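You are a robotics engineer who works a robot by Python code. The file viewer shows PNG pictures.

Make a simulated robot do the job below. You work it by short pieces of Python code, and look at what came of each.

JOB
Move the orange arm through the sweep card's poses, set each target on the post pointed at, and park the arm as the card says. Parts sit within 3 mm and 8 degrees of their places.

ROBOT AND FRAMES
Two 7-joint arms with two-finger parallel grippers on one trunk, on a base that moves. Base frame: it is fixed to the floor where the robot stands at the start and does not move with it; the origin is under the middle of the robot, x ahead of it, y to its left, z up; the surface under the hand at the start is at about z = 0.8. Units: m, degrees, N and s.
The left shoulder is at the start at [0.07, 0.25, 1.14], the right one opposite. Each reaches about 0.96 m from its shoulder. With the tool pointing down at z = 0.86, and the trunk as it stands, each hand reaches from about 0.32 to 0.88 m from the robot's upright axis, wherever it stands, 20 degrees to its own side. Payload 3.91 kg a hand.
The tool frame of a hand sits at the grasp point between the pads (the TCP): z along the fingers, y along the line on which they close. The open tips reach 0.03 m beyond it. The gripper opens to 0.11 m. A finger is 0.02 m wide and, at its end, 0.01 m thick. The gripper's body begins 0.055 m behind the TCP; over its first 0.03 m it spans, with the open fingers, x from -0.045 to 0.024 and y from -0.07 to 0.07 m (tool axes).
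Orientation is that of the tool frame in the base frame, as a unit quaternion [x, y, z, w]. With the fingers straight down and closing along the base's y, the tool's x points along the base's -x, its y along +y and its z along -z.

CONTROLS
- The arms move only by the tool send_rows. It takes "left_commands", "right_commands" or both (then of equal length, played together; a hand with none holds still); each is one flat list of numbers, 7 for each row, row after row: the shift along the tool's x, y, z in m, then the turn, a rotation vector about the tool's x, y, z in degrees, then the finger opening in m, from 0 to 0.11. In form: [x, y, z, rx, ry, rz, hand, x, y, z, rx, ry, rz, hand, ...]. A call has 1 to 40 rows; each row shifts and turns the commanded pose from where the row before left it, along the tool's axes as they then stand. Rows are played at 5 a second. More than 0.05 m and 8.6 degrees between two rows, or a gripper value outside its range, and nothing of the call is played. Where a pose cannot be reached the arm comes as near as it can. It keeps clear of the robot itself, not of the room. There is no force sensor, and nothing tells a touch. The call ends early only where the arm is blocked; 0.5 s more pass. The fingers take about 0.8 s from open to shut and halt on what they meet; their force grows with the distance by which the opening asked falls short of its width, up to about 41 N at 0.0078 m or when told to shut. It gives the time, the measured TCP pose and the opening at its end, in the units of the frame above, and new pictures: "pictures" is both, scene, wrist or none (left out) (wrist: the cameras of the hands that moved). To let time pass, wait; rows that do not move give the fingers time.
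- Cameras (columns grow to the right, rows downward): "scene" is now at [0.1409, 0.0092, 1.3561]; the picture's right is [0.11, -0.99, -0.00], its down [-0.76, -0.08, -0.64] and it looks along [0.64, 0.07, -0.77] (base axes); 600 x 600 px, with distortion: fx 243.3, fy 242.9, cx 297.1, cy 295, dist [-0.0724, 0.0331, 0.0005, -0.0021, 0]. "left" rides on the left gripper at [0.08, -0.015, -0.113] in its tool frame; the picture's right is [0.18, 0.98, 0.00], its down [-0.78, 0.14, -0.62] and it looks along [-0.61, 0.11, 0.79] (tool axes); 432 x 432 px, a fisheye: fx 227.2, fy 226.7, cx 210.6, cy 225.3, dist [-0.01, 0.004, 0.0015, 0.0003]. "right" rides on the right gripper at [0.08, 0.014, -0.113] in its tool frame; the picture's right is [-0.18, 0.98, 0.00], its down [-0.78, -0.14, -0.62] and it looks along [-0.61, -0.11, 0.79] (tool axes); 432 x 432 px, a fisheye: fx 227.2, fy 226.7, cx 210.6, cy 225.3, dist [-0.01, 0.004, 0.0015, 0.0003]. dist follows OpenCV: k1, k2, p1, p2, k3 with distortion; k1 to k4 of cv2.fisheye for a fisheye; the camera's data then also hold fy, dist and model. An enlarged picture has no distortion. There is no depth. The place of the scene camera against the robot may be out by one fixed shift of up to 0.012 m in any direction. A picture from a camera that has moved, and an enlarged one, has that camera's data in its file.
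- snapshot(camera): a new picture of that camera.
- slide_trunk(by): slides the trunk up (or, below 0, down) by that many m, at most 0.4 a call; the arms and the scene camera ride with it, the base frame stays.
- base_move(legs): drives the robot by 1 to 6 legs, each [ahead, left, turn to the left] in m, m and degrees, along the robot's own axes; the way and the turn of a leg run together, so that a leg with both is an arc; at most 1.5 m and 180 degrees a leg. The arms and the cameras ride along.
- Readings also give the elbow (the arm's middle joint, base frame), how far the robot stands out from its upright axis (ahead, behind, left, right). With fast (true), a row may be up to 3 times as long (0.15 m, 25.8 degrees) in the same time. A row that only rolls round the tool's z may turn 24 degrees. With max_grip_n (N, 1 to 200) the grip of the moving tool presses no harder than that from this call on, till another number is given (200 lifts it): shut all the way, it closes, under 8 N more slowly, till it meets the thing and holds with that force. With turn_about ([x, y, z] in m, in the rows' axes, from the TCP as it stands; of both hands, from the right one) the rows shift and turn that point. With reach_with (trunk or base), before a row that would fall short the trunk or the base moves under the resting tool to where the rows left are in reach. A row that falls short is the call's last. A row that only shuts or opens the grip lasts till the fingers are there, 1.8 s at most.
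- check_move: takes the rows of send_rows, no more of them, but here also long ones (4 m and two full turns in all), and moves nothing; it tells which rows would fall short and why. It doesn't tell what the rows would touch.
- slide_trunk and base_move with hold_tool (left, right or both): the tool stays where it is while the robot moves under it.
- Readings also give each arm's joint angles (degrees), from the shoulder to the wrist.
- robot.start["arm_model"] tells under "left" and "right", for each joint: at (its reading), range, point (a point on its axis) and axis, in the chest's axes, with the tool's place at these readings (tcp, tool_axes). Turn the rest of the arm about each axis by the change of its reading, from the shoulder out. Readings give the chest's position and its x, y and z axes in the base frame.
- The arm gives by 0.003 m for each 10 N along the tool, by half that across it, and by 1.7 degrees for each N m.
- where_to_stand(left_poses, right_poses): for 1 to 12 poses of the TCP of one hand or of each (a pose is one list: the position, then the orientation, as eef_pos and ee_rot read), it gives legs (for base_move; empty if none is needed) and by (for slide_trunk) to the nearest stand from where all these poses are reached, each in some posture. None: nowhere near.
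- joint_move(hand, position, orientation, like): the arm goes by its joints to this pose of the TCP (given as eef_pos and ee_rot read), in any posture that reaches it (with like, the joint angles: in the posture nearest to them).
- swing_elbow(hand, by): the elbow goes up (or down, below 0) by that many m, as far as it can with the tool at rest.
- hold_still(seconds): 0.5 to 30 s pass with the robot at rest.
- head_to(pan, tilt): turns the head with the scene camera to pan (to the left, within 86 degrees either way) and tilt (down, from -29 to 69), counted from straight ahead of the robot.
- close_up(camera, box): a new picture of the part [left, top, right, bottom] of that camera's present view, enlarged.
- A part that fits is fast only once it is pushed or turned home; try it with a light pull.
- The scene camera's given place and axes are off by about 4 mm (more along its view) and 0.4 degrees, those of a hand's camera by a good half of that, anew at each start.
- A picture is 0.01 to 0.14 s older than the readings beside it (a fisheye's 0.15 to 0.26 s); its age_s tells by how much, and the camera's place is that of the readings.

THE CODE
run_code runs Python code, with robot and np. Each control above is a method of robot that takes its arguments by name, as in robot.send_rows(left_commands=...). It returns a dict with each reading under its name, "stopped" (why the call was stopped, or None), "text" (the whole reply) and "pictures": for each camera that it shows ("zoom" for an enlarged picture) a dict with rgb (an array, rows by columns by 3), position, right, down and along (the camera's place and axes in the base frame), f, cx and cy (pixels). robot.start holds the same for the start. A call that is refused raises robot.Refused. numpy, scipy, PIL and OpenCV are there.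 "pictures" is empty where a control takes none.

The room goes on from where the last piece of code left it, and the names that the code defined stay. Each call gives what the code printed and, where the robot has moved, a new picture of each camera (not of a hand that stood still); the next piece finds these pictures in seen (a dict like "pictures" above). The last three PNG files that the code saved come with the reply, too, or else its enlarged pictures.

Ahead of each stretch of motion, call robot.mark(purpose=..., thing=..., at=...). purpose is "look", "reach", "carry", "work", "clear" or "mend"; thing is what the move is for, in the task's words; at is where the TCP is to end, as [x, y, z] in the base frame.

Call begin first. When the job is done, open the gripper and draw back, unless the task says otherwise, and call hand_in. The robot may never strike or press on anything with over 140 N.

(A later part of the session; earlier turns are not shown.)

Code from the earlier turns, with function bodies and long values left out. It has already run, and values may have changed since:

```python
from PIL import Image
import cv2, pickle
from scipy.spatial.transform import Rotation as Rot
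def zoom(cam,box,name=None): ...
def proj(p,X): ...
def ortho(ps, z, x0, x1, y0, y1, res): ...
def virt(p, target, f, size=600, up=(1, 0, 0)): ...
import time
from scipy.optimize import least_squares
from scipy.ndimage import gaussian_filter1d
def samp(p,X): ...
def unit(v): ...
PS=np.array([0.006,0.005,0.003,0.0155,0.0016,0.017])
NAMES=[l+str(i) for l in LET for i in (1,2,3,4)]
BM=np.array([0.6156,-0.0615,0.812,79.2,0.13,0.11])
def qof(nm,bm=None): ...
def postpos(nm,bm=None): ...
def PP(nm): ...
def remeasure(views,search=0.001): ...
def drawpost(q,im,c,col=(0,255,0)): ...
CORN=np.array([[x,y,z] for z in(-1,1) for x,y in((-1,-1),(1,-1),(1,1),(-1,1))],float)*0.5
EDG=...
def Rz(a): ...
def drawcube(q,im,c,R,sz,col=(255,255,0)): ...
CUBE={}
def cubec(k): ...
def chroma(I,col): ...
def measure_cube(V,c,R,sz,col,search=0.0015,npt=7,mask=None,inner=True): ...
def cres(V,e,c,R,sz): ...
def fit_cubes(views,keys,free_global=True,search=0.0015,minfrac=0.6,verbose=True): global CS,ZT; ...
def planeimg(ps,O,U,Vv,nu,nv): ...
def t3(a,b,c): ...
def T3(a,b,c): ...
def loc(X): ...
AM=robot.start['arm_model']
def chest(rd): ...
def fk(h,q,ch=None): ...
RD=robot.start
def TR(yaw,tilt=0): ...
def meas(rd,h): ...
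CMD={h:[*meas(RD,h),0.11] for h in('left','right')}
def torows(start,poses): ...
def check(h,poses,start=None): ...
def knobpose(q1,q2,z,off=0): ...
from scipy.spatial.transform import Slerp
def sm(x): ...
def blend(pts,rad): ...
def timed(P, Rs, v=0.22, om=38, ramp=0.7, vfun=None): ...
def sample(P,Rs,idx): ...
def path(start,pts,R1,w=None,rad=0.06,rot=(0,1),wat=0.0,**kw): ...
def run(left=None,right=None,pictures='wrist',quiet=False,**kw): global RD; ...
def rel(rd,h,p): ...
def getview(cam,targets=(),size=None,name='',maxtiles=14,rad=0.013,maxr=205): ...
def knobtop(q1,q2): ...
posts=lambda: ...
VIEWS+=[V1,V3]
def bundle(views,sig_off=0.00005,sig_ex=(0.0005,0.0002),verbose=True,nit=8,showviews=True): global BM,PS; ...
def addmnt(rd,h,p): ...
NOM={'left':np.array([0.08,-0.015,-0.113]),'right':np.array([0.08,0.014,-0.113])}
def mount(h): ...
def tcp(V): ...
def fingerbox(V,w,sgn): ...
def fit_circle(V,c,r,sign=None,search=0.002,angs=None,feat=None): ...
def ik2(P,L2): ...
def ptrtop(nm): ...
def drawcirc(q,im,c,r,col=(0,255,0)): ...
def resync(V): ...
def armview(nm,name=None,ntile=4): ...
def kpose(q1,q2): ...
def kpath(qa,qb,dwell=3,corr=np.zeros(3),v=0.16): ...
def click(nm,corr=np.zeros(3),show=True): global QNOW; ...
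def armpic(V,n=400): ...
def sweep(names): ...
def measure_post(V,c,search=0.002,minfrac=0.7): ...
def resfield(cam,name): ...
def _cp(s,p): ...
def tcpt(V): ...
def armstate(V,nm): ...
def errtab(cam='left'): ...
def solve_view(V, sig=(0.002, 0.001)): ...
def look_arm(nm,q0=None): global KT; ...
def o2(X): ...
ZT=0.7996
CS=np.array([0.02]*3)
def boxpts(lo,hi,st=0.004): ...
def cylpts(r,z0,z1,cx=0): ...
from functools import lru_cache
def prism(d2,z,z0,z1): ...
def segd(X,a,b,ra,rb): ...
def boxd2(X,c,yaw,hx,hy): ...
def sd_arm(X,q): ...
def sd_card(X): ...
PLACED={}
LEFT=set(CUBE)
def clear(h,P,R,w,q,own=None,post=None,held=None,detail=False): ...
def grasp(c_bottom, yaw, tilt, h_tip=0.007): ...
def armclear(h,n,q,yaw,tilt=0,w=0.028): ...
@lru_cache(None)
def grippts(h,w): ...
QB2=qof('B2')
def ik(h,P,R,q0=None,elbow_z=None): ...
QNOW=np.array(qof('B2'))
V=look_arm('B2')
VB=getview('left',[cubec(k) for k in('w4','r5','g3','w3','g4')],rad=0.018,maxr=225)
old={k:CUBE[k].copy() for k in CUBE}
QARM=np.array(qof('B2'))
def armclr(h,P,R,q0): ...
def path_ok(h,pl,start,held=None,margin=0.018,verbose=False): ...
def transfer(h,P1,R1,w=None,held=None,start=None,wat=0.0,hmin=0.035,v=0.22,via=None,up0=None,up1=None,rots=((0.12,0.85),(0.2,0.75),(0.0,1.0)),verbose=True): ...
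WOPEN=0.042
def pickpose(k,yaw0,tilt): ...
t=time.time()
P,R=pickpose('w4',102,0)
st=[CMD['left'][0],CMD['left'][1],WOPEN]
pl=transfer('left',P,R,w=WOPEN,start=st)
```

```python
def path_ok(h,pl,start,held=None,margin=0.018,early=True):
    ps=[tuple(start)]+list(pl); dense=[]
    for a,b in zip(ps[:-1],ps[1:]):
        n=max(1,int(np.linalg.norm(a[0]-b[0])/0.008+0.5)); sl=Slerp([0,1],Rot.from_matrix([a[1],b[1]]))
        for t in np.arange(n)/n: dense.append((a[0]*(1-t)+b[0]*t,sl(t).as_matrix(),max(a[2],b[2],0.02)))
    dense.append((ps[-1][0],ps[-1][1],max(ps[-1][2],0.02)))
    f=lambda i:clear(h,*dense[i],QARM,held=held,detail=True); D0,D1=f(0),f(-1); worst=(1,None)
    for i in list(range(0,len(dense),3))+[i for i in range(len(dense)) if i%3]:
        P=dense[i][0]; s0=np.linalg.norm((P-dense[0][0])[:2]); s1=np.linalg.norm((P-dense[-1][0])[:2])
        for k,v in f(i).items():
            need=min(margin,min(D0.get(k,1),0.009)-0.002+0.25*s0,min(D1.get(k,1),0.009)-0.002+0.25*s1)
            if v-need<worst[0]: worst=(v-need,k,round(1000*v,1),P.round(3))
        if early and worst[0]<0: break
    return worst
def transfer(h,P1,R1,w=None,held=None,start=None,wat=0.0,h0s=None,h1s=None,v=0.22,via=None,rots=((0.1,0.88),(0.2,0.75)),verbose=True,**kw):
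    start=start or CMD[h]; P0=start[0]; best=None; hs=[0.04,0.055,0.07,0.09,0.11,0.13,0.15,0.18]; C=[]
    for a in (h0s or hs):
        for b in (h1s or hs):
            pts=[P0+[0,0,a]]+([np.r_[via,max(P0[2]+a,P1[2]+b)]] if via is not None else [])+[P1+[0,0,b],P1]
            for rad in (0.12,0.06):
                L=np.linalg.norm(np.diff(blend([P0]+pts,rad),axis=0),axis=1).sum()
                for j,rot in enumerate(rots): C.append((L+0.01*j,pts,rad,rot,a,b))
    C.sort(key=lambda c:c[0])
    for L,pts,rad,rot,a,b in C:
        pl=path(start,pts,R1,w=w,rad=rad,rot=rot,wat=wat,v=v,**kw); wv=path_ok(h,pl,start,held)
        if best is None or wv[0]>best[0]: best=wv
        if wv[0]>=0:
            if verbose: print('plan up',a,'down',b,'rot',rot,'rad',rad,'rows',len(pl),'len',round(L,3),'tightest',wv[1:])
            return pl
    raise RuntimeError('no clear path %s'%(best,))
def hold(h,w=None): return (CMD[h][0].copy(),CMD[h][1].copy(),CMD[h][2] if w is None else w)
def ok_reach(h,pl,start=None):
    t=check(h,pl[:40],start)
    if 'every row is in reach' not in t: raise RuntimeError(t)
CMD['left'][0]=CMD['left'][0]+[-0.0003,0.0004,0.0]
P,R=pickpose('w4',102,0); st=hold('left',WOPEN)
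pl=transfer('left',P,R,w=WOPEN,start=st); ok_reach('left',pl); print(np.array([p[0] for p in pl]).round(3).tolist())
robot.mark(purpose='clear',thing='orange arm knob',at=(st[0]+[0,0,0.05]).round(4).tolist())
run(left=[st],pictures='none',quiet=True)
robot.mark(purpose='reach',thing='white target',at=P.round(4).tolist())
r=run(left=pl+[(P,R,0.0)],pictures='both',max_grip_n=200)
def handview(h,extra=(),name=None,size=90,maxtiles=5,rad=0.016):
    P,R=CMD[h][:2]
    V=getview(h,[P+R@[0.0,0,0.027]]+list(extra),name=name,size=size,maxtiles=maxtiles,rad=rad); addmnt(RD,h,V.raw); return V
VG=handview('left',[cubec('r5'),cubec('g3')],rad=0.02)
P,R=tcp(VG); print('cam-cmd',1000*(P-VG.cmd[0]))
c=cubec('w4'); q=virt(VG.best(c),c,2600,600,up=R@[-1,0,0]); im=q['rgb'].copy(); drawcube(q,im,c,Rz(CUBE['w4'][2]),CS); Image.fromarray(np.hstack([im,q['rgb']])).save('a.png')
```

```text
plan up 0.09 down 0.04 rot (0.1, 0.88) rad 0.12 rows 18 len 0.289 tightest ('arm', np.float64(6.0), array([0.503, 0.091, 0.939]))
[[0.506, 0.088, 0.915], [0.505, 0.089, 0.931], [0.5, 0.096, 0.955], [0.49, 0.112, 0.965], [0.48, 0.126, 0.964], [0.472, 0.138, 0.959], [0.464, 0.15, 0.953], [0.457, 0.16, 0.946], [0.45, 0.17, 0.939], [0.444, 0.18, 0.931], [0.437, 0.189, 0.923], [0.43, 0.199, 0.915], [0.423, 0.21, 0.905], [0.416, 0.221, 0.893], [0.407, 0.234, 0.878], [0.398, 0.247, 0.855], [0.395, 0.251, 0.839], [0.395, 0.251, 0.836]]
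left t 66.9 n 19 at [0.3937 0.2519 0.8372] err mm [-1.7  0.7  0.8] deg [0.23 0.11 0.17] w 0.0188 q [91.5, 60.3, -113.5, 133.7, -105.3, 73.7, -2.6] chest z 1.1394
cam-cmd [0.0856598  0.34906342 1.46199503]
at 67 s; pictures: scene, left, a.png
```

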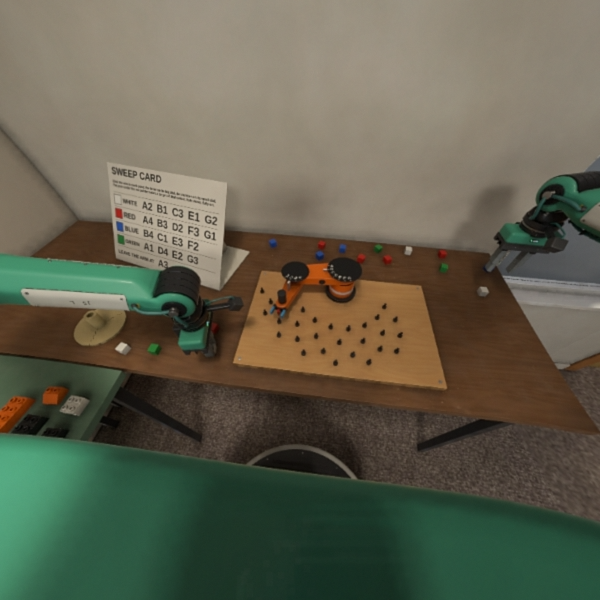

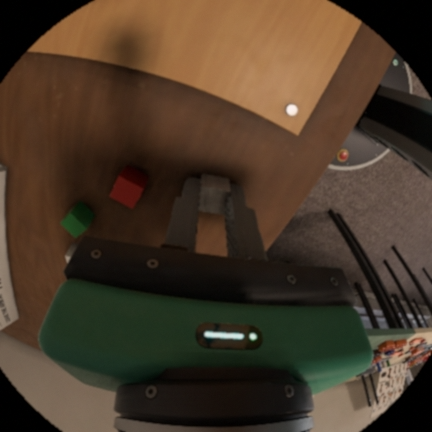

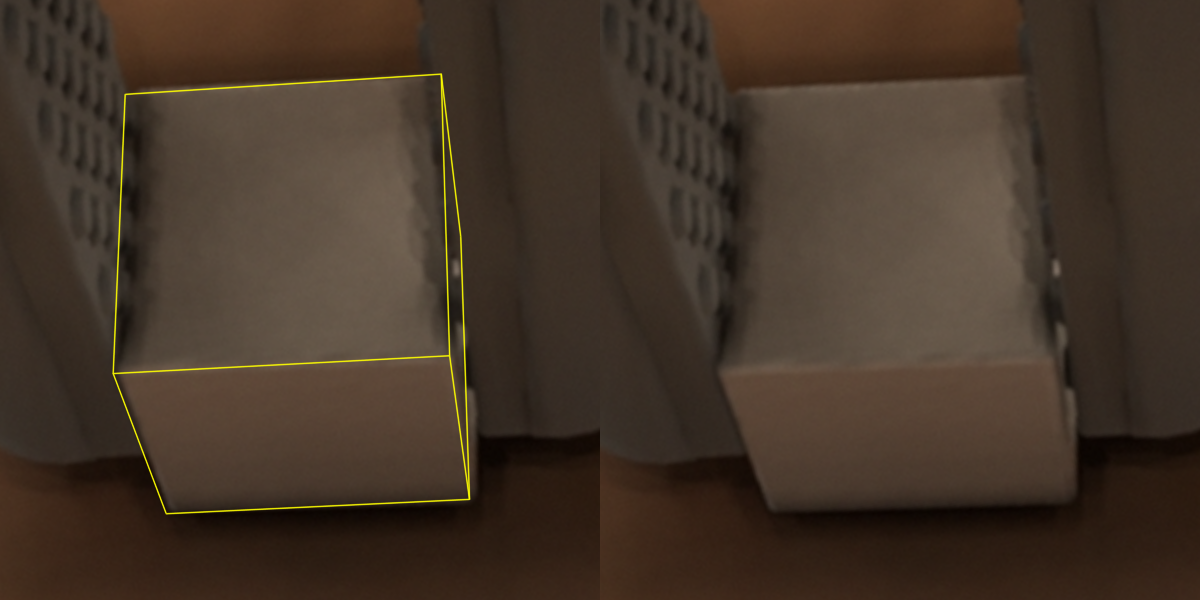

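```python
def static_cubes(V,keys,search=0.002):
    V.C=[]
    for k in keys:
        c,Rc=(cubec(k),Rz(CUBE[k][2])) if k in CUBE else (PP(k)+[0,0,SEAT+CS[2]/2],Rz(PLACED[k][1]))
        e=measure_cube(V,c,Rc,CS,k[0] if k in CUBE else PLACED[k][0][0],search)
        if e is not None and e['frac']>0.6: V.C.append((c,Rc,e,k))
SEAT=0.0051
def solve_view(V,sig=(0.001,0.0006),verbose=False):
    es=list(V.E.items()); Ps=[];ns=[];ws=[];bs=[]
    for k,e in es:
        Ps.append(PP(k)+e['rad']*(e['A']@PS)[:,None]+np.outer(e['B']@PS,[0,0,1])); ns.append(e['n']); ws.append([1/(0.0004+0.6*e['px'])]*len(e['n'])); bs.append([1.]*len(e['n']))
    for c,Rc,e,k in getattr(V,'C',[]):
        Ps.append(c+(e['L']*CS)@Rc.T); ns.append(e['n']); ws.append([1/(0.001+0.8*e['px'])]*len(e['n'])); bs.append([0.]*len(e['n']))
    if not Ps: return
    P,n,w,b=map(np.concatenate,(Ps,ns,ws,bs))
    def f(x):
        o,R=V.pose(None,x[:6]); return np.r_[((((P-o)@R.T)*n).sum(1)+x[6]*b)*w,x[:3]/sig[0],x[3:6]/sig[1],x[6]/0.0002]
    s=least_squares(f,np.r_[V.extra,0],loss='soft_l1',f_scale=0.7,x_scale=1e-3); V.extra=s.x[:6]; V.bias=s.x[6]; V.rms=1000*np.median(np.abs(s.fun[:len(w)]/w))
def edge_meas(V,p,c,R,sz,ids,search,npt=9):
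    o,Rc=V.pose(); L=[];T=[];ID=[]
    for k in ids:
        i,j=EDG[k][:2]
        for t in np.linspace(0.15,0.85,npt): L.append(CORN[i]*(1-t)+CORN[j]*t); T.append(CORN[j]-CORN[i]); ID.append(k)
    L=np.array(L); P=c+(L*sz)@R.T; T=np.array(T)@R.T; m=unit(np.cross(P-o,T)); m*=np.sign((m*(P-c)).sum(1))[:,None]; ID=np.array(ID)
    st=0.00004; k=int(search/st); ss=np.arange(-k-15,k+16)*st
    I=np.mean([samp(p,P[:,None]+ss[None,:,None]*m[:,None]+t*T[:,None]) for t in np.linspace(-0.0009,0.0009,7)],0)
    I=gaussian_filter1d(I,2.5,axis=1); G=np.linalg.norm(np.gradient(I,axis=1),axis=-1); s=np.zeros(len(P)); con=np.zeros(len(P))
    for e in ids:
        sel=ID==e; Gm=(np.sqrt(G[sel]).mean(0)**2*np.exp(-0.5*(ss/(1.5*search))**2))[15:-15]; s0=ss[15:-15][Gm.argmax()]
        Gw=G[sel]*(np.abs(ss-s0)<0.0004); Gp=np.clip(Gw-0.5*Gw.max(1,keepdims=True),0,None); s[sel]=(Gp*ss).sum(1)/np.maximum(Gp.sum(1),1e-9); con[sel]=Gw.sum(1)
    E=P+s[:,None]*m; nn=unit(np.cross(E-o,T)); nn*=np.sign((nn*m).sum(1))[:,None]
    return dict(L=L,n=nn@Rc.T,E=E,ID=ID,con=con,s=s)
HSZ=np.array([0.0198,0.0198,0.0196])
HY={'left':-0.0001,'right':0.0}
# cube frame in the hand: +x towards the camera's side, +z up
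def RC(tilt): return TR(0,tilt).T@Rz(180)
def fit_inhand(V,t0,tilt,sig=(0.002,0.0006,0.0005),search=0.0015,pitch0=0,sigp=1.0,name=None,ids=(1,5,7,9,10)):
    P,R=tcpt(V); x0=np.r_[t0,pitch0*1e-3]; x=x0.copy()
    def pose(x): return P+R@x[:3],R@RC(tilt+x[3]*1e3)
    p=V.best(pose(x)[0],0.011)
    for sr in (search,0.0006):
        e=edge_meas(V,p,*pose(x),HSZ,ids,sr); w=np.clip(e['con']/12,0.1,1)/0.0004*np.where(e['ID']==5,0.6,1)
        up=R.T@np.array([0,0,1.]); fw=np.cross([0,1,0],up)
        def f(x):
            d=x-x0; return np.r_[cres(V,e,*pose(x),HSZ)*w,d[:3]@fw/sig[0],d[1]/sig[1],d[:3]@up/sig[2],d[3]/(sigp*1e-3)]
        s=least_squares(f,x,loss='soft_l1',f_scale=0.7,x_scale=1e-3); x=s.x
    r=cres(V,e,*pose(x),HSZ); info={k:(round(1000*np.median(r[e['ID']==k]),2),int(np.median(e['con'][e['ID']==k]))) for k in ids}
    c,Rc=pose(x); q=virt(V.pics()[:1]+[p],c,1700,400,up=R@[-1,0,0]); g=200/max(np.percentile(q['rgb'],99),80); im=np.clip(q['rgb']*g,0,255).astype(np.uint8)
    for u in proj(q,e['E']): cv2.circle(im,tuple((u*16).astype(int)),20,(0,255,0),-1,cv2.LINE_AA,4)
    for u in proj(q,c+(CORN*HSZ)@Rc.T): cv2.circle(im,tuple((u*16).astype(int)),30,(255,255,0),-1,cv2.LINE_AA,4)
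    return dict(t=x[:3],pitch=x[3]*1e3,c=c,R=Rc,info=info,im=im,q=q)
def after_grasp(h,V,k,tilt):
    remeasure([V],0.002); near=[j for j in LEFT if j!=k and np.linalg.norm(CUBE[j][:2]-CUBE[k][:2])<0.2]
    static_cubes(V,near); solve_view(V); P,R=tcpt(V); t0=R.T@(cubec(k)-P); t0b=t0.copy(); t0[1]=HY[h]
    f=fit_inhand(V,t0,tilt,search=0.002,sig=(0.002,0.0006,0.0005))
    print(k,'w',RD[h+'_width'],'seen-cmd',(1000*(P-V.cmd[0])).round(1),'refs',len(V.E),[c[3] for c in V.C],'prior',(1000*t0b).round(2),'fit',(1000*f['t']).round(2),'pitch',round(f['pitch'],2),f['info'])
    return f
f=after_grasp('left',VG,'w4',0); f2=fit_inhand(VG,f['t'],0,sig=(0.005,0.005,0.005)); print(f2['t'],f2['info']); Image.fromarray(f['im']).save('a.png')
```

```text
w4 w 0.0188 seen-cmd [-1.7 -1.   0.9] refs 0 ['g3', 'r5'] prior [-0.54 -1.89 28.14] fit [ 0.99 -0.53 27.73] pitch -0.49 {1: (np.float64(0.02), 58), 5: (np.float64(-0.12), 18), 7: (np.float64(-0.06), 79), 9: (np.float64(-0.14), 61), 10: (np.float64(-0.24), 63)}
[ 0.00156008 -0.00067917  0.02670225] {1: (np.float64(0.08), 59), 5: (np.float64(-0.05), 18), 7: (np.float64(0.04), 80), 9: (np.float64(-0.08), 63), 10: (np.float64(-0.13), 62)}
at 67 s; pictures: a.png
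```

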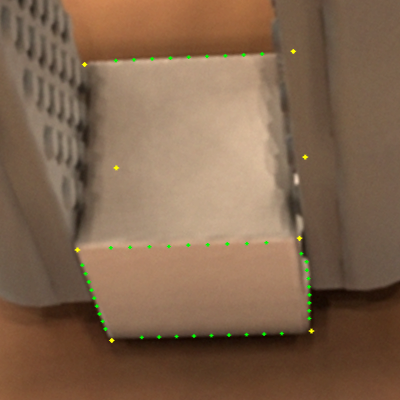

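```python
HSZ=np.array([0.0197,0.0199,0.0197])
IDS={'left':(1,5,7,9),'right':(1,5,7,10)}
def heldpts(t,tilt): return t+boxpts([-.01]*3,[.01]*3,0.005)@RC(tilt).T
BYAW=-0.85; HOV=0.0225
def placepose(post,yaw,tilt,t,zb):
    R=TR(yaw+BYAW,tilt); return PP(post)+[0,0,zb+0.01]-R@t,R
def near_refs(h,post,n=12):
    P,R=CMD[h][:2]; o=P+R@NOM[h]; foot=0.5*(o+P)
    ns=sorted([k for k in NAMES if k not in PLACED and k!=post],key=lambda k:np.linalg.norm((PP(k)-foot)[:2]))[:n]
    return ns
def place_view(h,post,name,maxtiles=6):
    ns=near_refs(h,post)
    V=handview(h,[PP(post)+[0,0,0.008]]+[PP(n)+[0,0,0.008] for n in ns],name=name,size=100,maxtiles=maxtiles,rad=0.016)
    V.skip=set(PLACED)|{post}; remeasure([V],0.004); solve_view(V,sig=(0.002,0.0015)); remeasure([V],0.001); solve_view(V,sig=(0.001,0.001)); return V
def hover_measure(h,post,t,tilt,name=None):
    V=place_view(h,post,name or h[0].upper()+'_hov'+post); f=fit_inhand(V,t,tilt,sig=(0.001,0.0003,0.0003),search=0.001,ids=IDS[h])
    P,R=tcpt(V); bot=f['c']-f['R'][:,2]*0.01; off=bot-PP(post)
    print(post,'seen-cmd',(1000*(P-V.cmd[0])).round(1),np.degrees(Rot.from_matrix(R@V.cmd[1].T).as_rotvec()).round(2),'posts',len(V.E),'rms',round(V.rms,2),'extra',(1000*V.extra[3:]).round(1),'t',(1000*f['t']).round(2),'pitch',round(f['pitch'],2),'| foot-post mm',(1000*off).round(2),'lean',np.degrees(f['R'][:2,2]).round(2),f['info'])
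    return V,f,off
def postpic(V,post,f=None,n=400):
    c=PP(post)+[0,0,0.018]; P,R=tcpt(V); q=virt(V.pics()[:1]+V.pics()[1:][::-1],c,3.0*n,n,up=R@[-1,0,0]); g=220/max(np.percentile(q['rgb'],99),80); im=np.clip(q['rgb']*g,0,255).astype(np.uint8); im0=im.copy()
    drawpost(q,im,PP(post)); return im
J=dict(h='left',k='w4',post='A2',yaw=90,tilt=0,t=np.array([0.0012,-0.0006,0.0274]))
LEFT.discard('w4')
P,R=placepose('A2',90,0,J['t'],HOV)
pl=transfer('left',P,R,held=heldpts(J['t'],0)); ok_reach('left',pl); print(np.array([p[0] for p in pl]).round(3).tolist())
robot.mark(purpose='carry',thing='white target to post A2',at=placepose('A2',90,0,J['t'],SEAT)[0].round(4).tolist())
r=run(left=pl,pictures='both')
VH,f,off=hover_measure('left','A2',J['t'],0)
Image.fromarray(np.hstack([f['im'],postpic(VH,'A2')])).save('a.png')
```

```text
plan up 0.04 down 0.04 rot (0.1, 0.88) rad 0.12 rows 9 len 0.235 tightest ('A2', np.float64(4.1), array([0.549, 0.13 , 0.875]))
[[0.395, 0.251, 0.839], [0.4, 0.247, 0.855], [0.421, 0.231, 0.876], [0.452, 0.206, 0.89], [0.485, 0.181, 0.899], [0.518, 0.155, 0.902], [0.543, 0.135, 0.893], [0.549, 0.13, 0.878], [0.549, 0.13, 0.875]]
left t 69.0 n 9 at [0.5474 0.1313 0.8754] err mm [-1.4  1.2 -0.1] deg [0.16 0.16 0.2 ] w 0.0187 q [93.7, 35.1, -105.5, 106.5, -90.9, 76.4, -19.7] chest z 1.1403
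A2 seen-cmd [-2.4  0.7  2.5] [0.22 0.23 0.21] posts 8 rms 0.11 extra [ 0.7  1.8 -1.5] t [ 1.26 -0.66 27.43] pitch -0.32 | foot-post mm [-2.47  0.88 24.93] lean [ 0.22 -0.54] {1: (np.float64(-0.02), 96), 5: (np.float64(-0.02), 47), 7: (np.float64(0.04), 103), 9: (np.float64(-0.07), 49)}
at 69 s; pictures: scene, left, a.png
```

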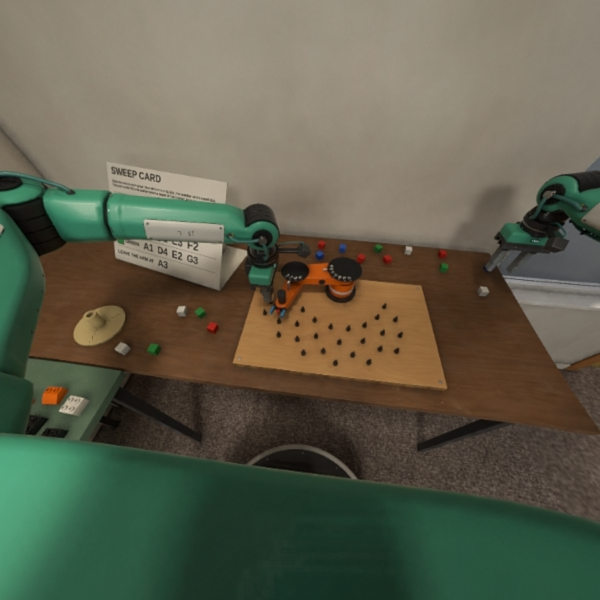

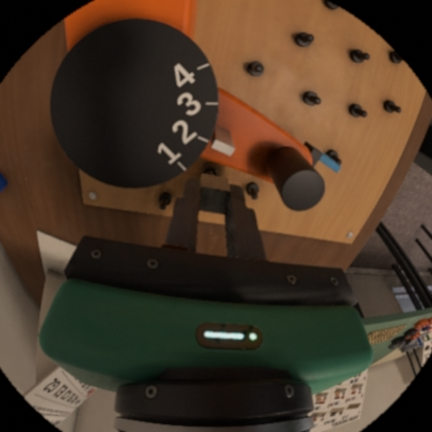

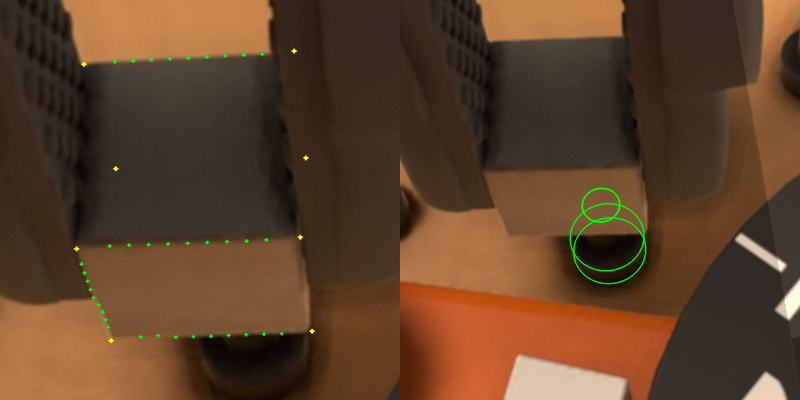

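```python
print(VH.raw['position'],VH.raw['age_s'],[t['position'] for t in VH.tiles],r['pictures']['left']['position'])
VH2,f,off=hover_measure('left','A2',J['t'],0); print(VH2.raw['position'],VH2.raw['age_s'], np.abs(VH2.raw['rgb'].astype(int)-VH.raw['rgb']).mean(),np.abs(VH2.raw['rgb'].astype(int)-r['pictures']['left']['rgb']).mean())
print(VH2.E.keys())
Image.fromarray(np.hstack([f['im'],postpic(VH2,'A2')])).save('a.png')
im=ortho(VH2.pics(),BM[2],0.38,0.62,-0.1,0.2,0.0003)
for n in NAMES:
    X=PP(n); cv2.circle(im,(int(16*(0.2-X[1])/0.0003),int(16*(0.62-X[0])/0.0003)),int(16*0.006/0.0003),(0,255,0) if n in VH2.E else (255,0,0),1,cv2.LINE_AA,4)
Image.fromarray(im).save('b.png')
```

```text
[0.5614 0.0499 0.9888] 0.184 [array([0.5614, 0.0499, 0.9888]), array([0.5614, 0.0499, 0.9888]), array([0.5614, 0.0499, 0.9888]), array([0.5614, 0.0499, 0.9888]), array([0.5614, 0.0499, 0.9888]), array([0.5614, 0.0499, 0.9888])] [0.5614 0.0499 0.9888]
A2 seen-cmd [-2.4  0.8  2.5] [0.22 0.22 0.2 ] posts 8 rms 0.1 extra [ 0.7  1.8 -1.5] t [ 1.29 -0.64 27.43] pitch -0.32 | foot-post mm [-2.47  0.87 24.93] lean [ 0.21 -0.54] {1: (np.float64(-0.02), 95), 5: (np.float64(-0.01), 47), 7: (np.float64(0.04), 102), 9: (np.float64(-0.08), 49)}
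[0.5614 0.0499 0.9888] 0.184 4.594330489826246 4.277588448788294
dict_keys(['A1', 'A4', 'B1', 'B3', 'B4', 'C2', 'C3', 'D1'])
at 69 s; pictures: a.png, b.png
```

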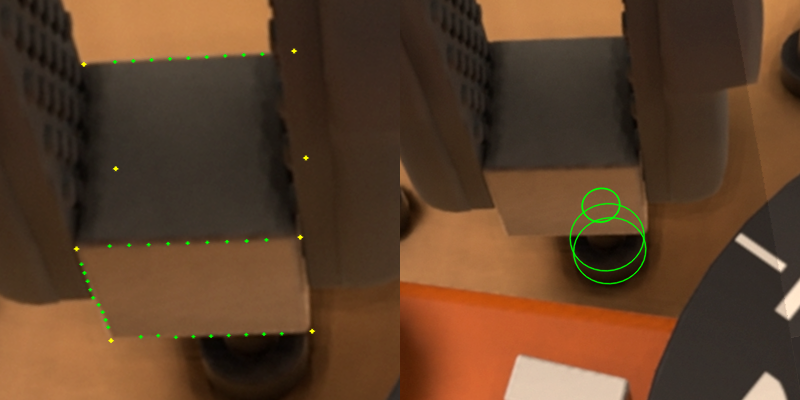

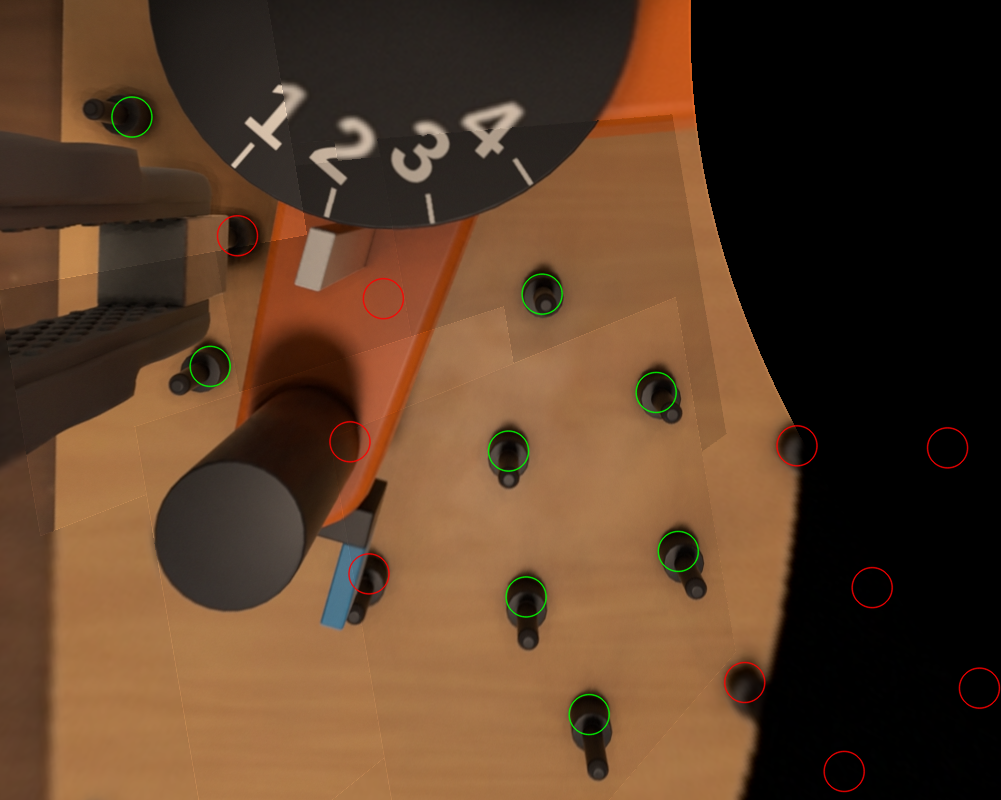

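```python
RD=robot.hold_still(seconds=0.5); print(RD['time_s'],RD['left_eef_pos'])
VH,f,off=hover_measure('left','A2',J['t'],0); print(VH.raw['position'])
Image.fromarray(np.hstack([f['im'],postpic(VH,'A2')])).save('a.png')
```

```text
69.5 [0.5472, 0.1314, 0.8755]
A2 seen-cmd [-2.6  1.   0.7] [0.2  0.28 0.17] posts 8 rms 0.09 extra [0.7 0.7 0.1] t [ 1.3  -0.64 27.43] pitch -0.27 | foot-post mm [-2.72  1.1  23.14] lean [ 0.28 -0.47] {1: (np.float64(-0.01), 100), 5: (np.float64(0.01), 52), 7: (np.float64(0.03), 97), 9: (np.float64(-0.09), 45)}
[0.5613 0.05   0.9889]
at 70 s; pictures: scene, a.png
```

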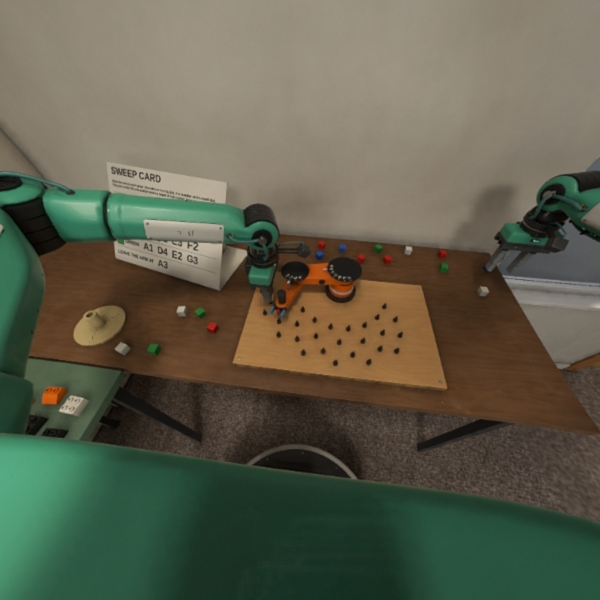

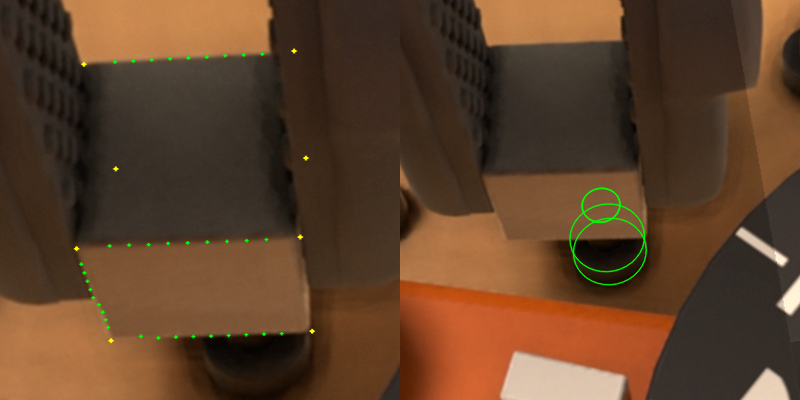

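```python
J['t']=f['t']
def shift(h,d,n=2,w=None,dwell=2,base=None):
    P,R,w0=base or hold(h); w=w0 if w is None else w
    pl=[(P+np.asarray(d)*sm((i+1)/n),R,w) for i in range(n)]; return pl+[pl[-1]]*dwell
d=np.r_[-off[:2],0.019-off[2]]
r=run(left=shift('left',d),pictures='none')
VH,f,off=hover_measure('left','A2',J['t'],0)
Image.fromarray(np.hstack([f['im'],postpic(VH,'A2')])).save('a.png')
```

```text
left t 70.4 n 4 at [0.5511 0.1303 0.8713] err mm [-0.5  1.3 -0. ] deg [0.16 0.16 0.2 ] w 0.0187 q [93.1, 34.6, -106.1, 105.6, -91.5, 75.6, -19.9] chest z 1.143
A2 seen-cmd [-2.   0.7 -0.8] [0.2  0.22 0.17] posts 8 rms 0.11 extra [0.6 1.  0.5] t [ 1.39 -0.66 27.48] pitch -0.2 | foot-post mm [ 0.65 -0.38 17.48] lean [ 0.22 -0.4 ] {1: (np.float64(0.01), 114), 5: (np.float64(0.02), 62), 7: (np.float64(0.04), 93), 9: (np.float64(-0.03), 33)}
at 70 s; pictures: scene, left, a.png
```

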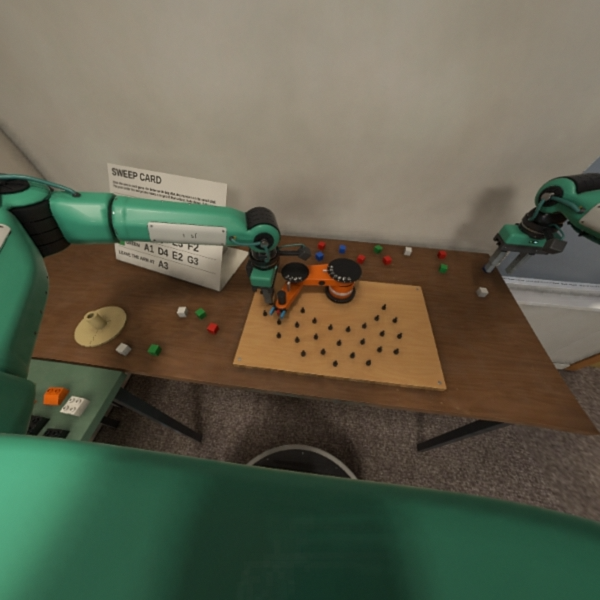

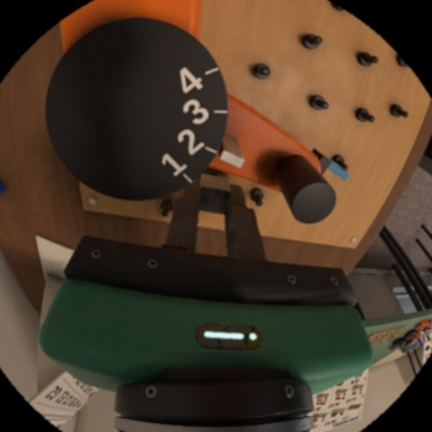

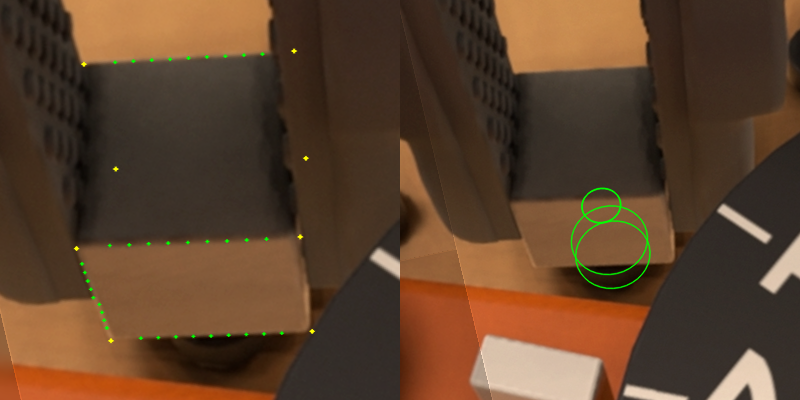

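```python
d=np.r_[-0.6*off[:2],SEAT-off[2]]
r=run(left=shift('left',d,n=4),pictures='none')
VH,f,off=hover_measure('left','A2',f['t'],0)
Image.fromarray(np.hstack([f['im'],postpic(VH,'A2')])).save('a.png')
```

```text
left t 71.7 n 6 at [0.5491 0.1288 0.8579] err mm [-2.1 -0.4 -1.1] deg [0.16 0.16 0.2 ] w 0.0187 q [92.1, 34.5, -106.5, 105.4, -92.6, 74.9, -19.6] chest z 1.143
A2 seen-cmd [-2.4  0.1  0.7] [0.25 0.14 0.14] posts 6 rms 0.08 extra [ 0.2  0.1 -0.1] t [ 0.57 -0.41 27.65] pitch -3.45 | foot-post mm [-0.35  0.63  6.48] lean [ 0.1 -3.7] {1: (np.float64(0.27), 15), 5: (np.float64(0.21), 37), 7: (np.float64(0.4), 31), 9: (np.float64(-0.02), 47)}
at 72 s; pictures: scene, left, a.png
```

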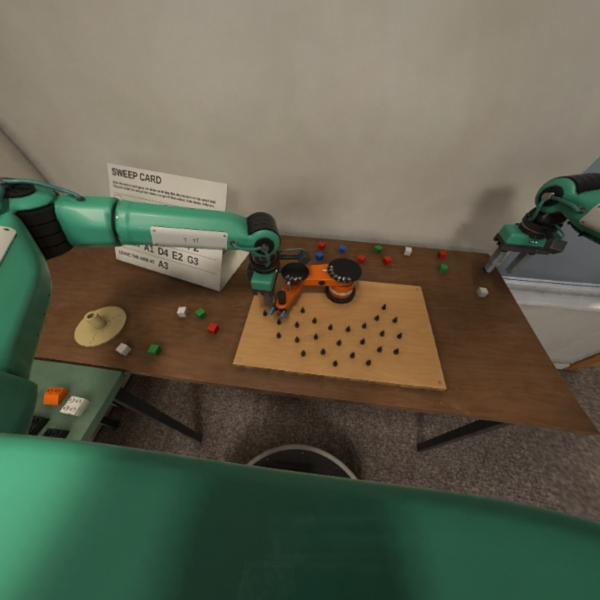

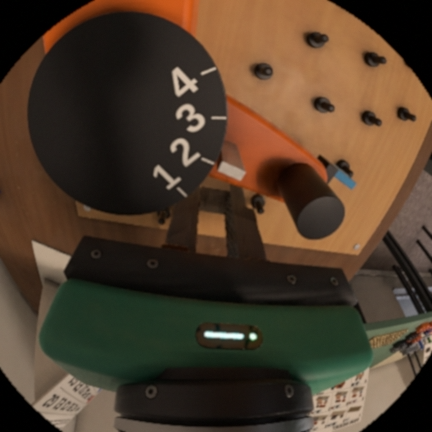

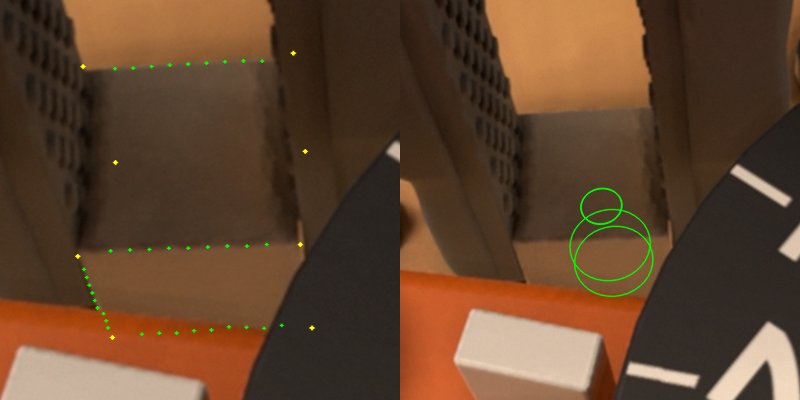

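```python
def seat_measure(h,post,t,tilt,ids=None,name=None,pr=True):
    V=place_view(h,post,name or h[0].upper()+'_seat'+post,maxtiles=5); f=fit_inhand(V,t,tilt,sig=(0.001,0.0003,0.0003),search=0.001,ids=ids or IDS[h],sigp=0.7)
    P,R=tcpt(V); off=f['c']-f['R'][:,2]*0.01-PP(post)
    if pr: print(post,'seen-cmd',(1000*(P-V.cmd[0])).round(1),'read-cmd',(1000*(meas(RD,h)[0]-V.cmd[0])).round(1),'posts',len(V.E),'t',(1000*f['t']).round(2),'pitch',round(f['pitch'],2),'| foot-post mm',(1000*off).round(2),'lean',np.degrees(f['R'][:2,2]).round(1),{k:v[0].item() for k,v in f['info'].items()},'chest',RD['chest position'][2])
    return V,f,off
J['t']=np.array([0.00135,-0.00065,0.02745])
_=seat_measure('left','A2',J['t'],0,ids=(5,7))
robot.mark(purpose='work',thing='press white target home on post A2',at=(CMD['left'][0]+[0,0,-0.002]).round(4).tolist())
r=run(left=shift('left',[0,0,-0.005],n=2),pictures='none')
VH,f,off=seat_measure('left','A2',J['t'],0,ids=(5,7))
zs=zoom('scene',[245,255,305,325]); Image.fromarray(np.hstack([cv2.resize(f['im'],(600,600)),zs['rgb']])).save('a.png')
```

```text
A2 seen-cmd [-2.4  0.1  0.5] read-cmd [-2.1 -0.4 -1.1] posts 6 t [ 1.37 -0.65 27.46] pitch 0.11 | foot-post mm [-0.08 -0.81  6.45] lean [ 0.1 -0.1] {5: 0.04, 7: 0.01} chest 1.143
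left t 72.6 n 4 at [0.5499 0.1292 0.86  ] err mm [-1.3 -0.   6. ] deg [0.24 0.24 0.2 ] w 0.0187 q [91.9, 34.3, -106.4, 104.8, -92.4, 74.9, -20.1] chest z 1.1439
A2 seen-cmd [-1.6  0.1  4.9] read-cmd [-1.3 -0.   6. ] posts 6 t [ 1.33 -0.65 27.46] pitch 0.1 | foot-post mm [ 0.54 -0.79  5.84] lean [ 0.3 -0. ] {5: 0.1, 7: 0.0} chest 1.1439
at 73 s; pictures: scene, a.png
```

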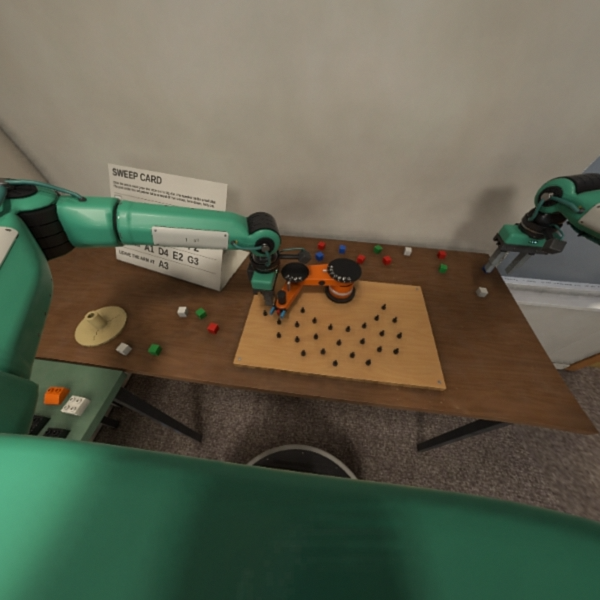

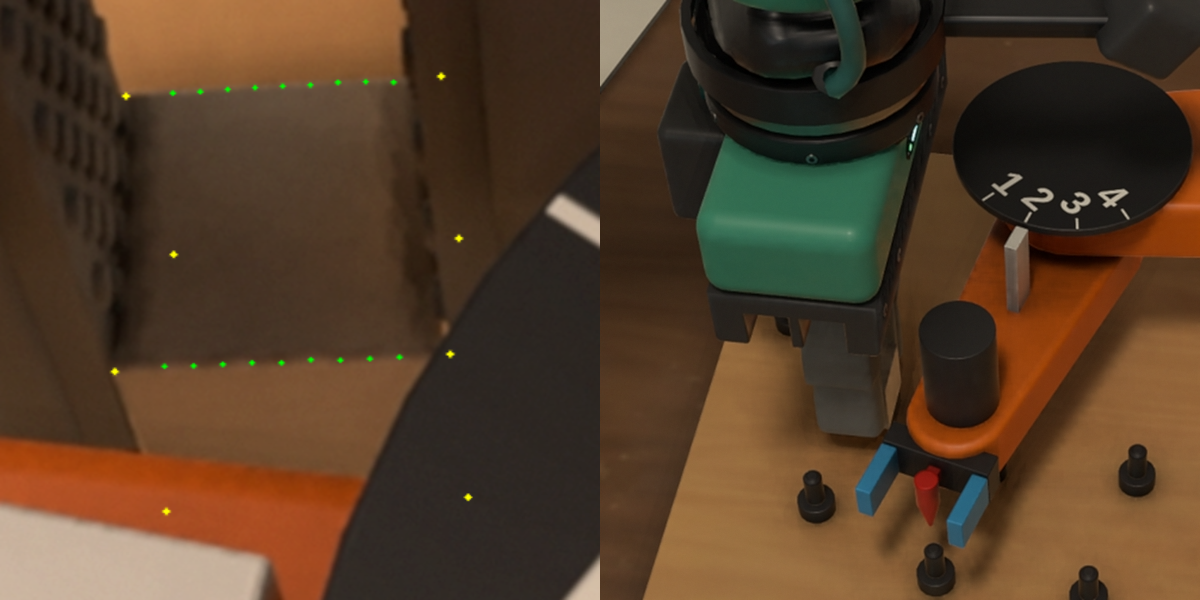

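```python
J['t']=np.array([0.00095,-0.0006,0.02815])
robot.mark(purpose='work',thing='light pull on white target at post A2',at=(CMD['left'][0]+[0,0,0.0065]).round(4).tolist())
r=run(left=shift('left',[0,0,0.0068],n=2),pictures='none')
VH,f,off=seat_measure('left','A2',J['t'],0,ids=(5,7))
zs=zoom('scene',[245,255,305,325]); Image.fromarray(np.hstack([cv2.resize(f['im'],(600,600)),zs['rgb']])).save('a.png')
```

```text
left t 73.5 n 4 at [0.5513 0.1294 0.8609] err mm [0.1 0.2 0.1] deg [0.17 0.49 0.2 ] w 0.0187 q [92.1, 34.4, -106.3, 105.1, -92.2, 75.2, -20.0] chest z 1.1432
A2 seen-cmd [-1.5  0.3 -0.3] read-cmd [0.1 0.2 0.1] posts 6 t [ 0.94 -0.6  28.15] pitch 0.04 | foot-post mm [ 0.61 -0.22  6.75] lean [ 0.4 -0.2] {5: 0.01, 7: -0.01} chest 1.1432
at 74 s; pictures: scene, a.png
```

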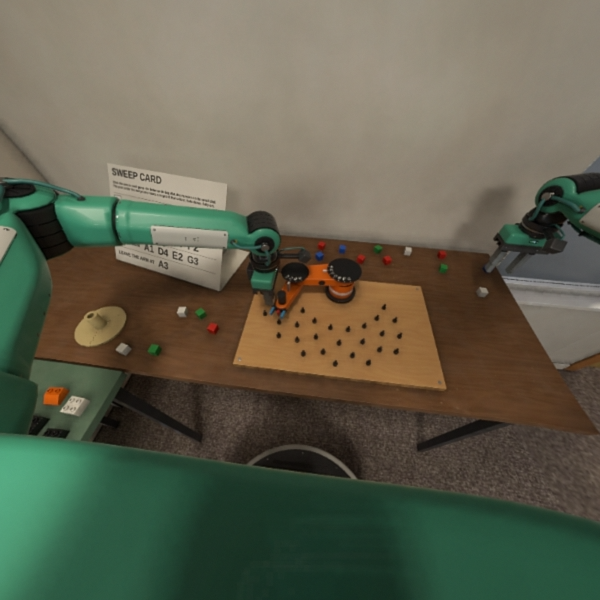

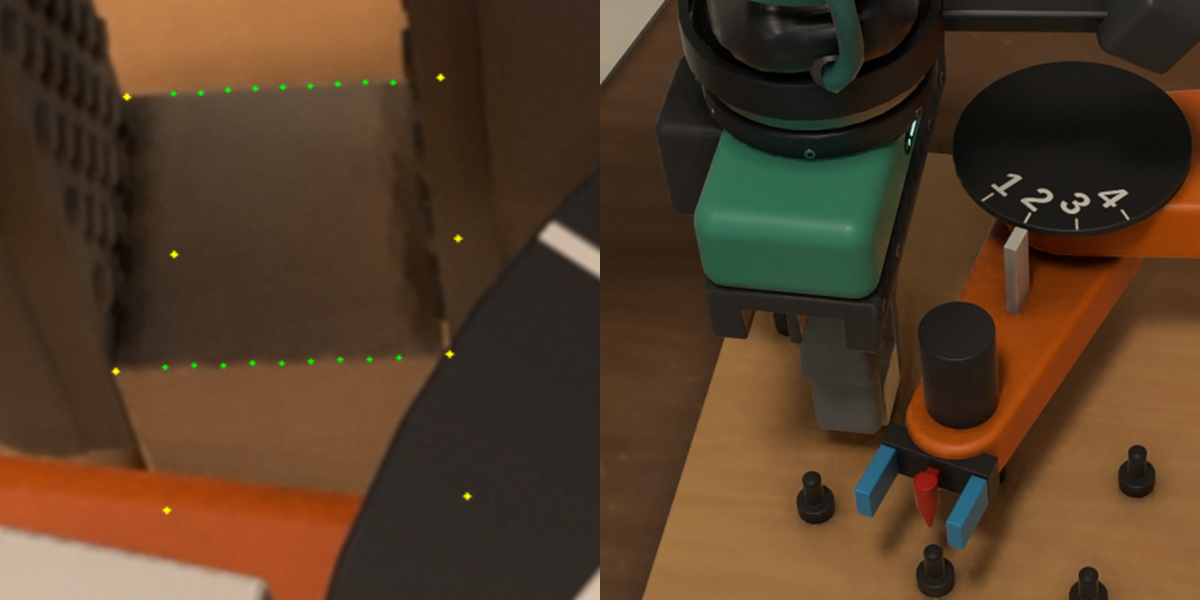

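```python
robot.mark(purpose='work',thing='lift white target clear and press it home again on post A2',at=(CMD['left'][0]+[0,0,-0.002]).round(4).tolist())
pl=shift('left',[-0.0003,0.0001,0.0125],n=3,dwell=0)
pl+=shift('left',[0,0,-0.0125-0.0017-0.0095],n=6,dwell=3,base=pl[-1])
r=run(left=pl,pictures='none')
VH,f,off=seat_measure('left','A2',J['t'],0,ids=(5,7))
zs=zoom('scene',[245,255,305,325]); Image.fromarray(np.hstack([cv2.resize(f['im'],(600,600)),zs['rgb']])).save('a.png')
```

```text
left t 76.0 n 12 at [0.55   0.1293 0.8581] err mm [-0.9 -0.   8.5] deg [ 0.16 -0.    0.2 ] w 0.0187 q [91.5, 34.6, -106.1, 104.9, -92.8, 75.0, -20.1] chest z 1.1429
A2 seen-cmd [-1.3  0.6  9.5] read-cmd [-0.9 -0.   8.5] posts 6 t [ 0.89 -0.6  28.15] pitch 0.04 | foot-post mm [0.71 0.24 5.28] lean [-0.  -0.1] {5: 0.05, 7: -0.01} chest 1.1429
at 76 s; pictures: scene, a.png
```

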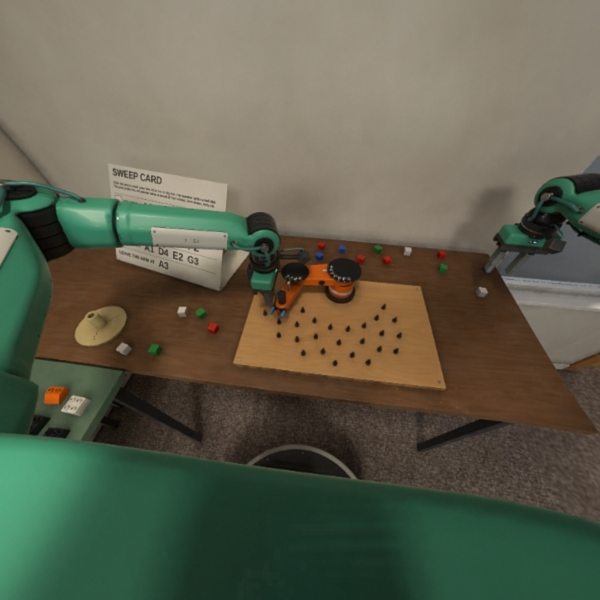

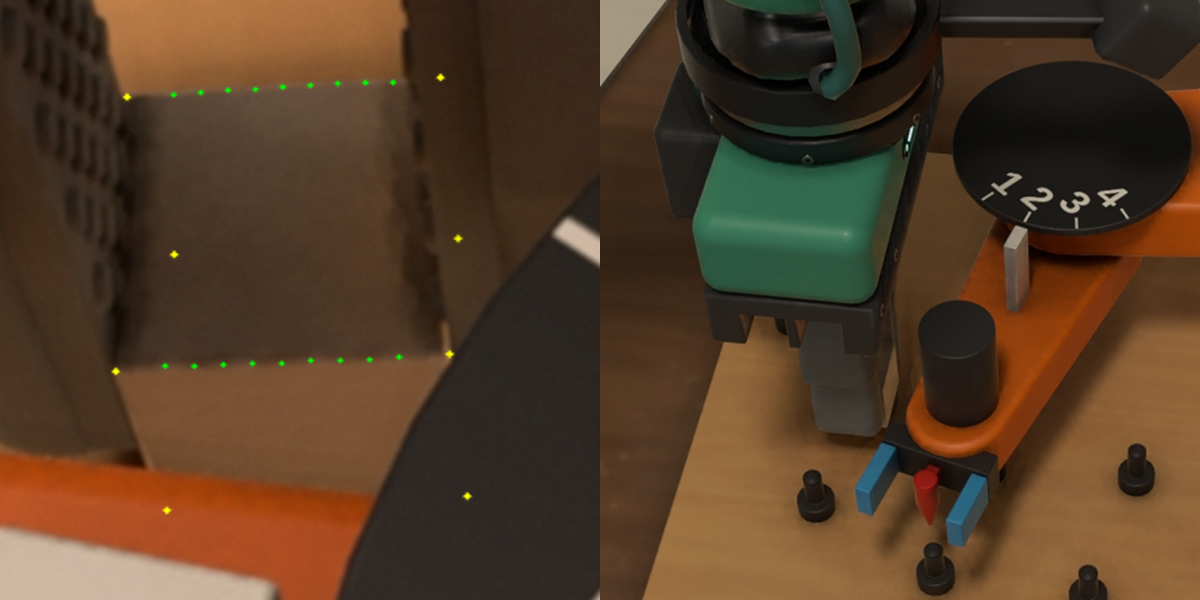

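```python
robot.mark(purpose='work',thing='light pull on white target at post A2',at=(CMD['left'][0]+[0,0,0.0117]).round(4).tolist())
r=run(left=shift('left',[0,0,0.0117],n=3),pictures='none')
VH,f,off=seat_measure('left','A2',J['t'],0,ids=(5,7))
zs=zoom('scene',[245,255,305,325]); Image.fromarray(np.hstack([cv2.resize(f['im'],(600,600)),zs['rgb']])).save('a.png')
```

```text
left t 77.2 n 5 at [0.5495 0.1296 0.8631] err mm [-1.4  0.3  1.8] deg [0.24 0.08 0.2 ] w 0.0187 q [91.8, 34.6, -105.9, 105.3, -92.6, 75.4, -19.9] chest z 1.1436
A2 seen-cmd [-1.3  0.6 -0.8] read-cmd [-1.4  0.3  1.8] posts 6 t [ 0.82 -0.6  28.14] pitch 0.01 | foot-post mm [0.62 0.34 6.73] lean [ 0.2 -0.2] {5: 0.02, 7: -0.01} chest 1.1436
at 77 s; pictures: scene, a.png
```

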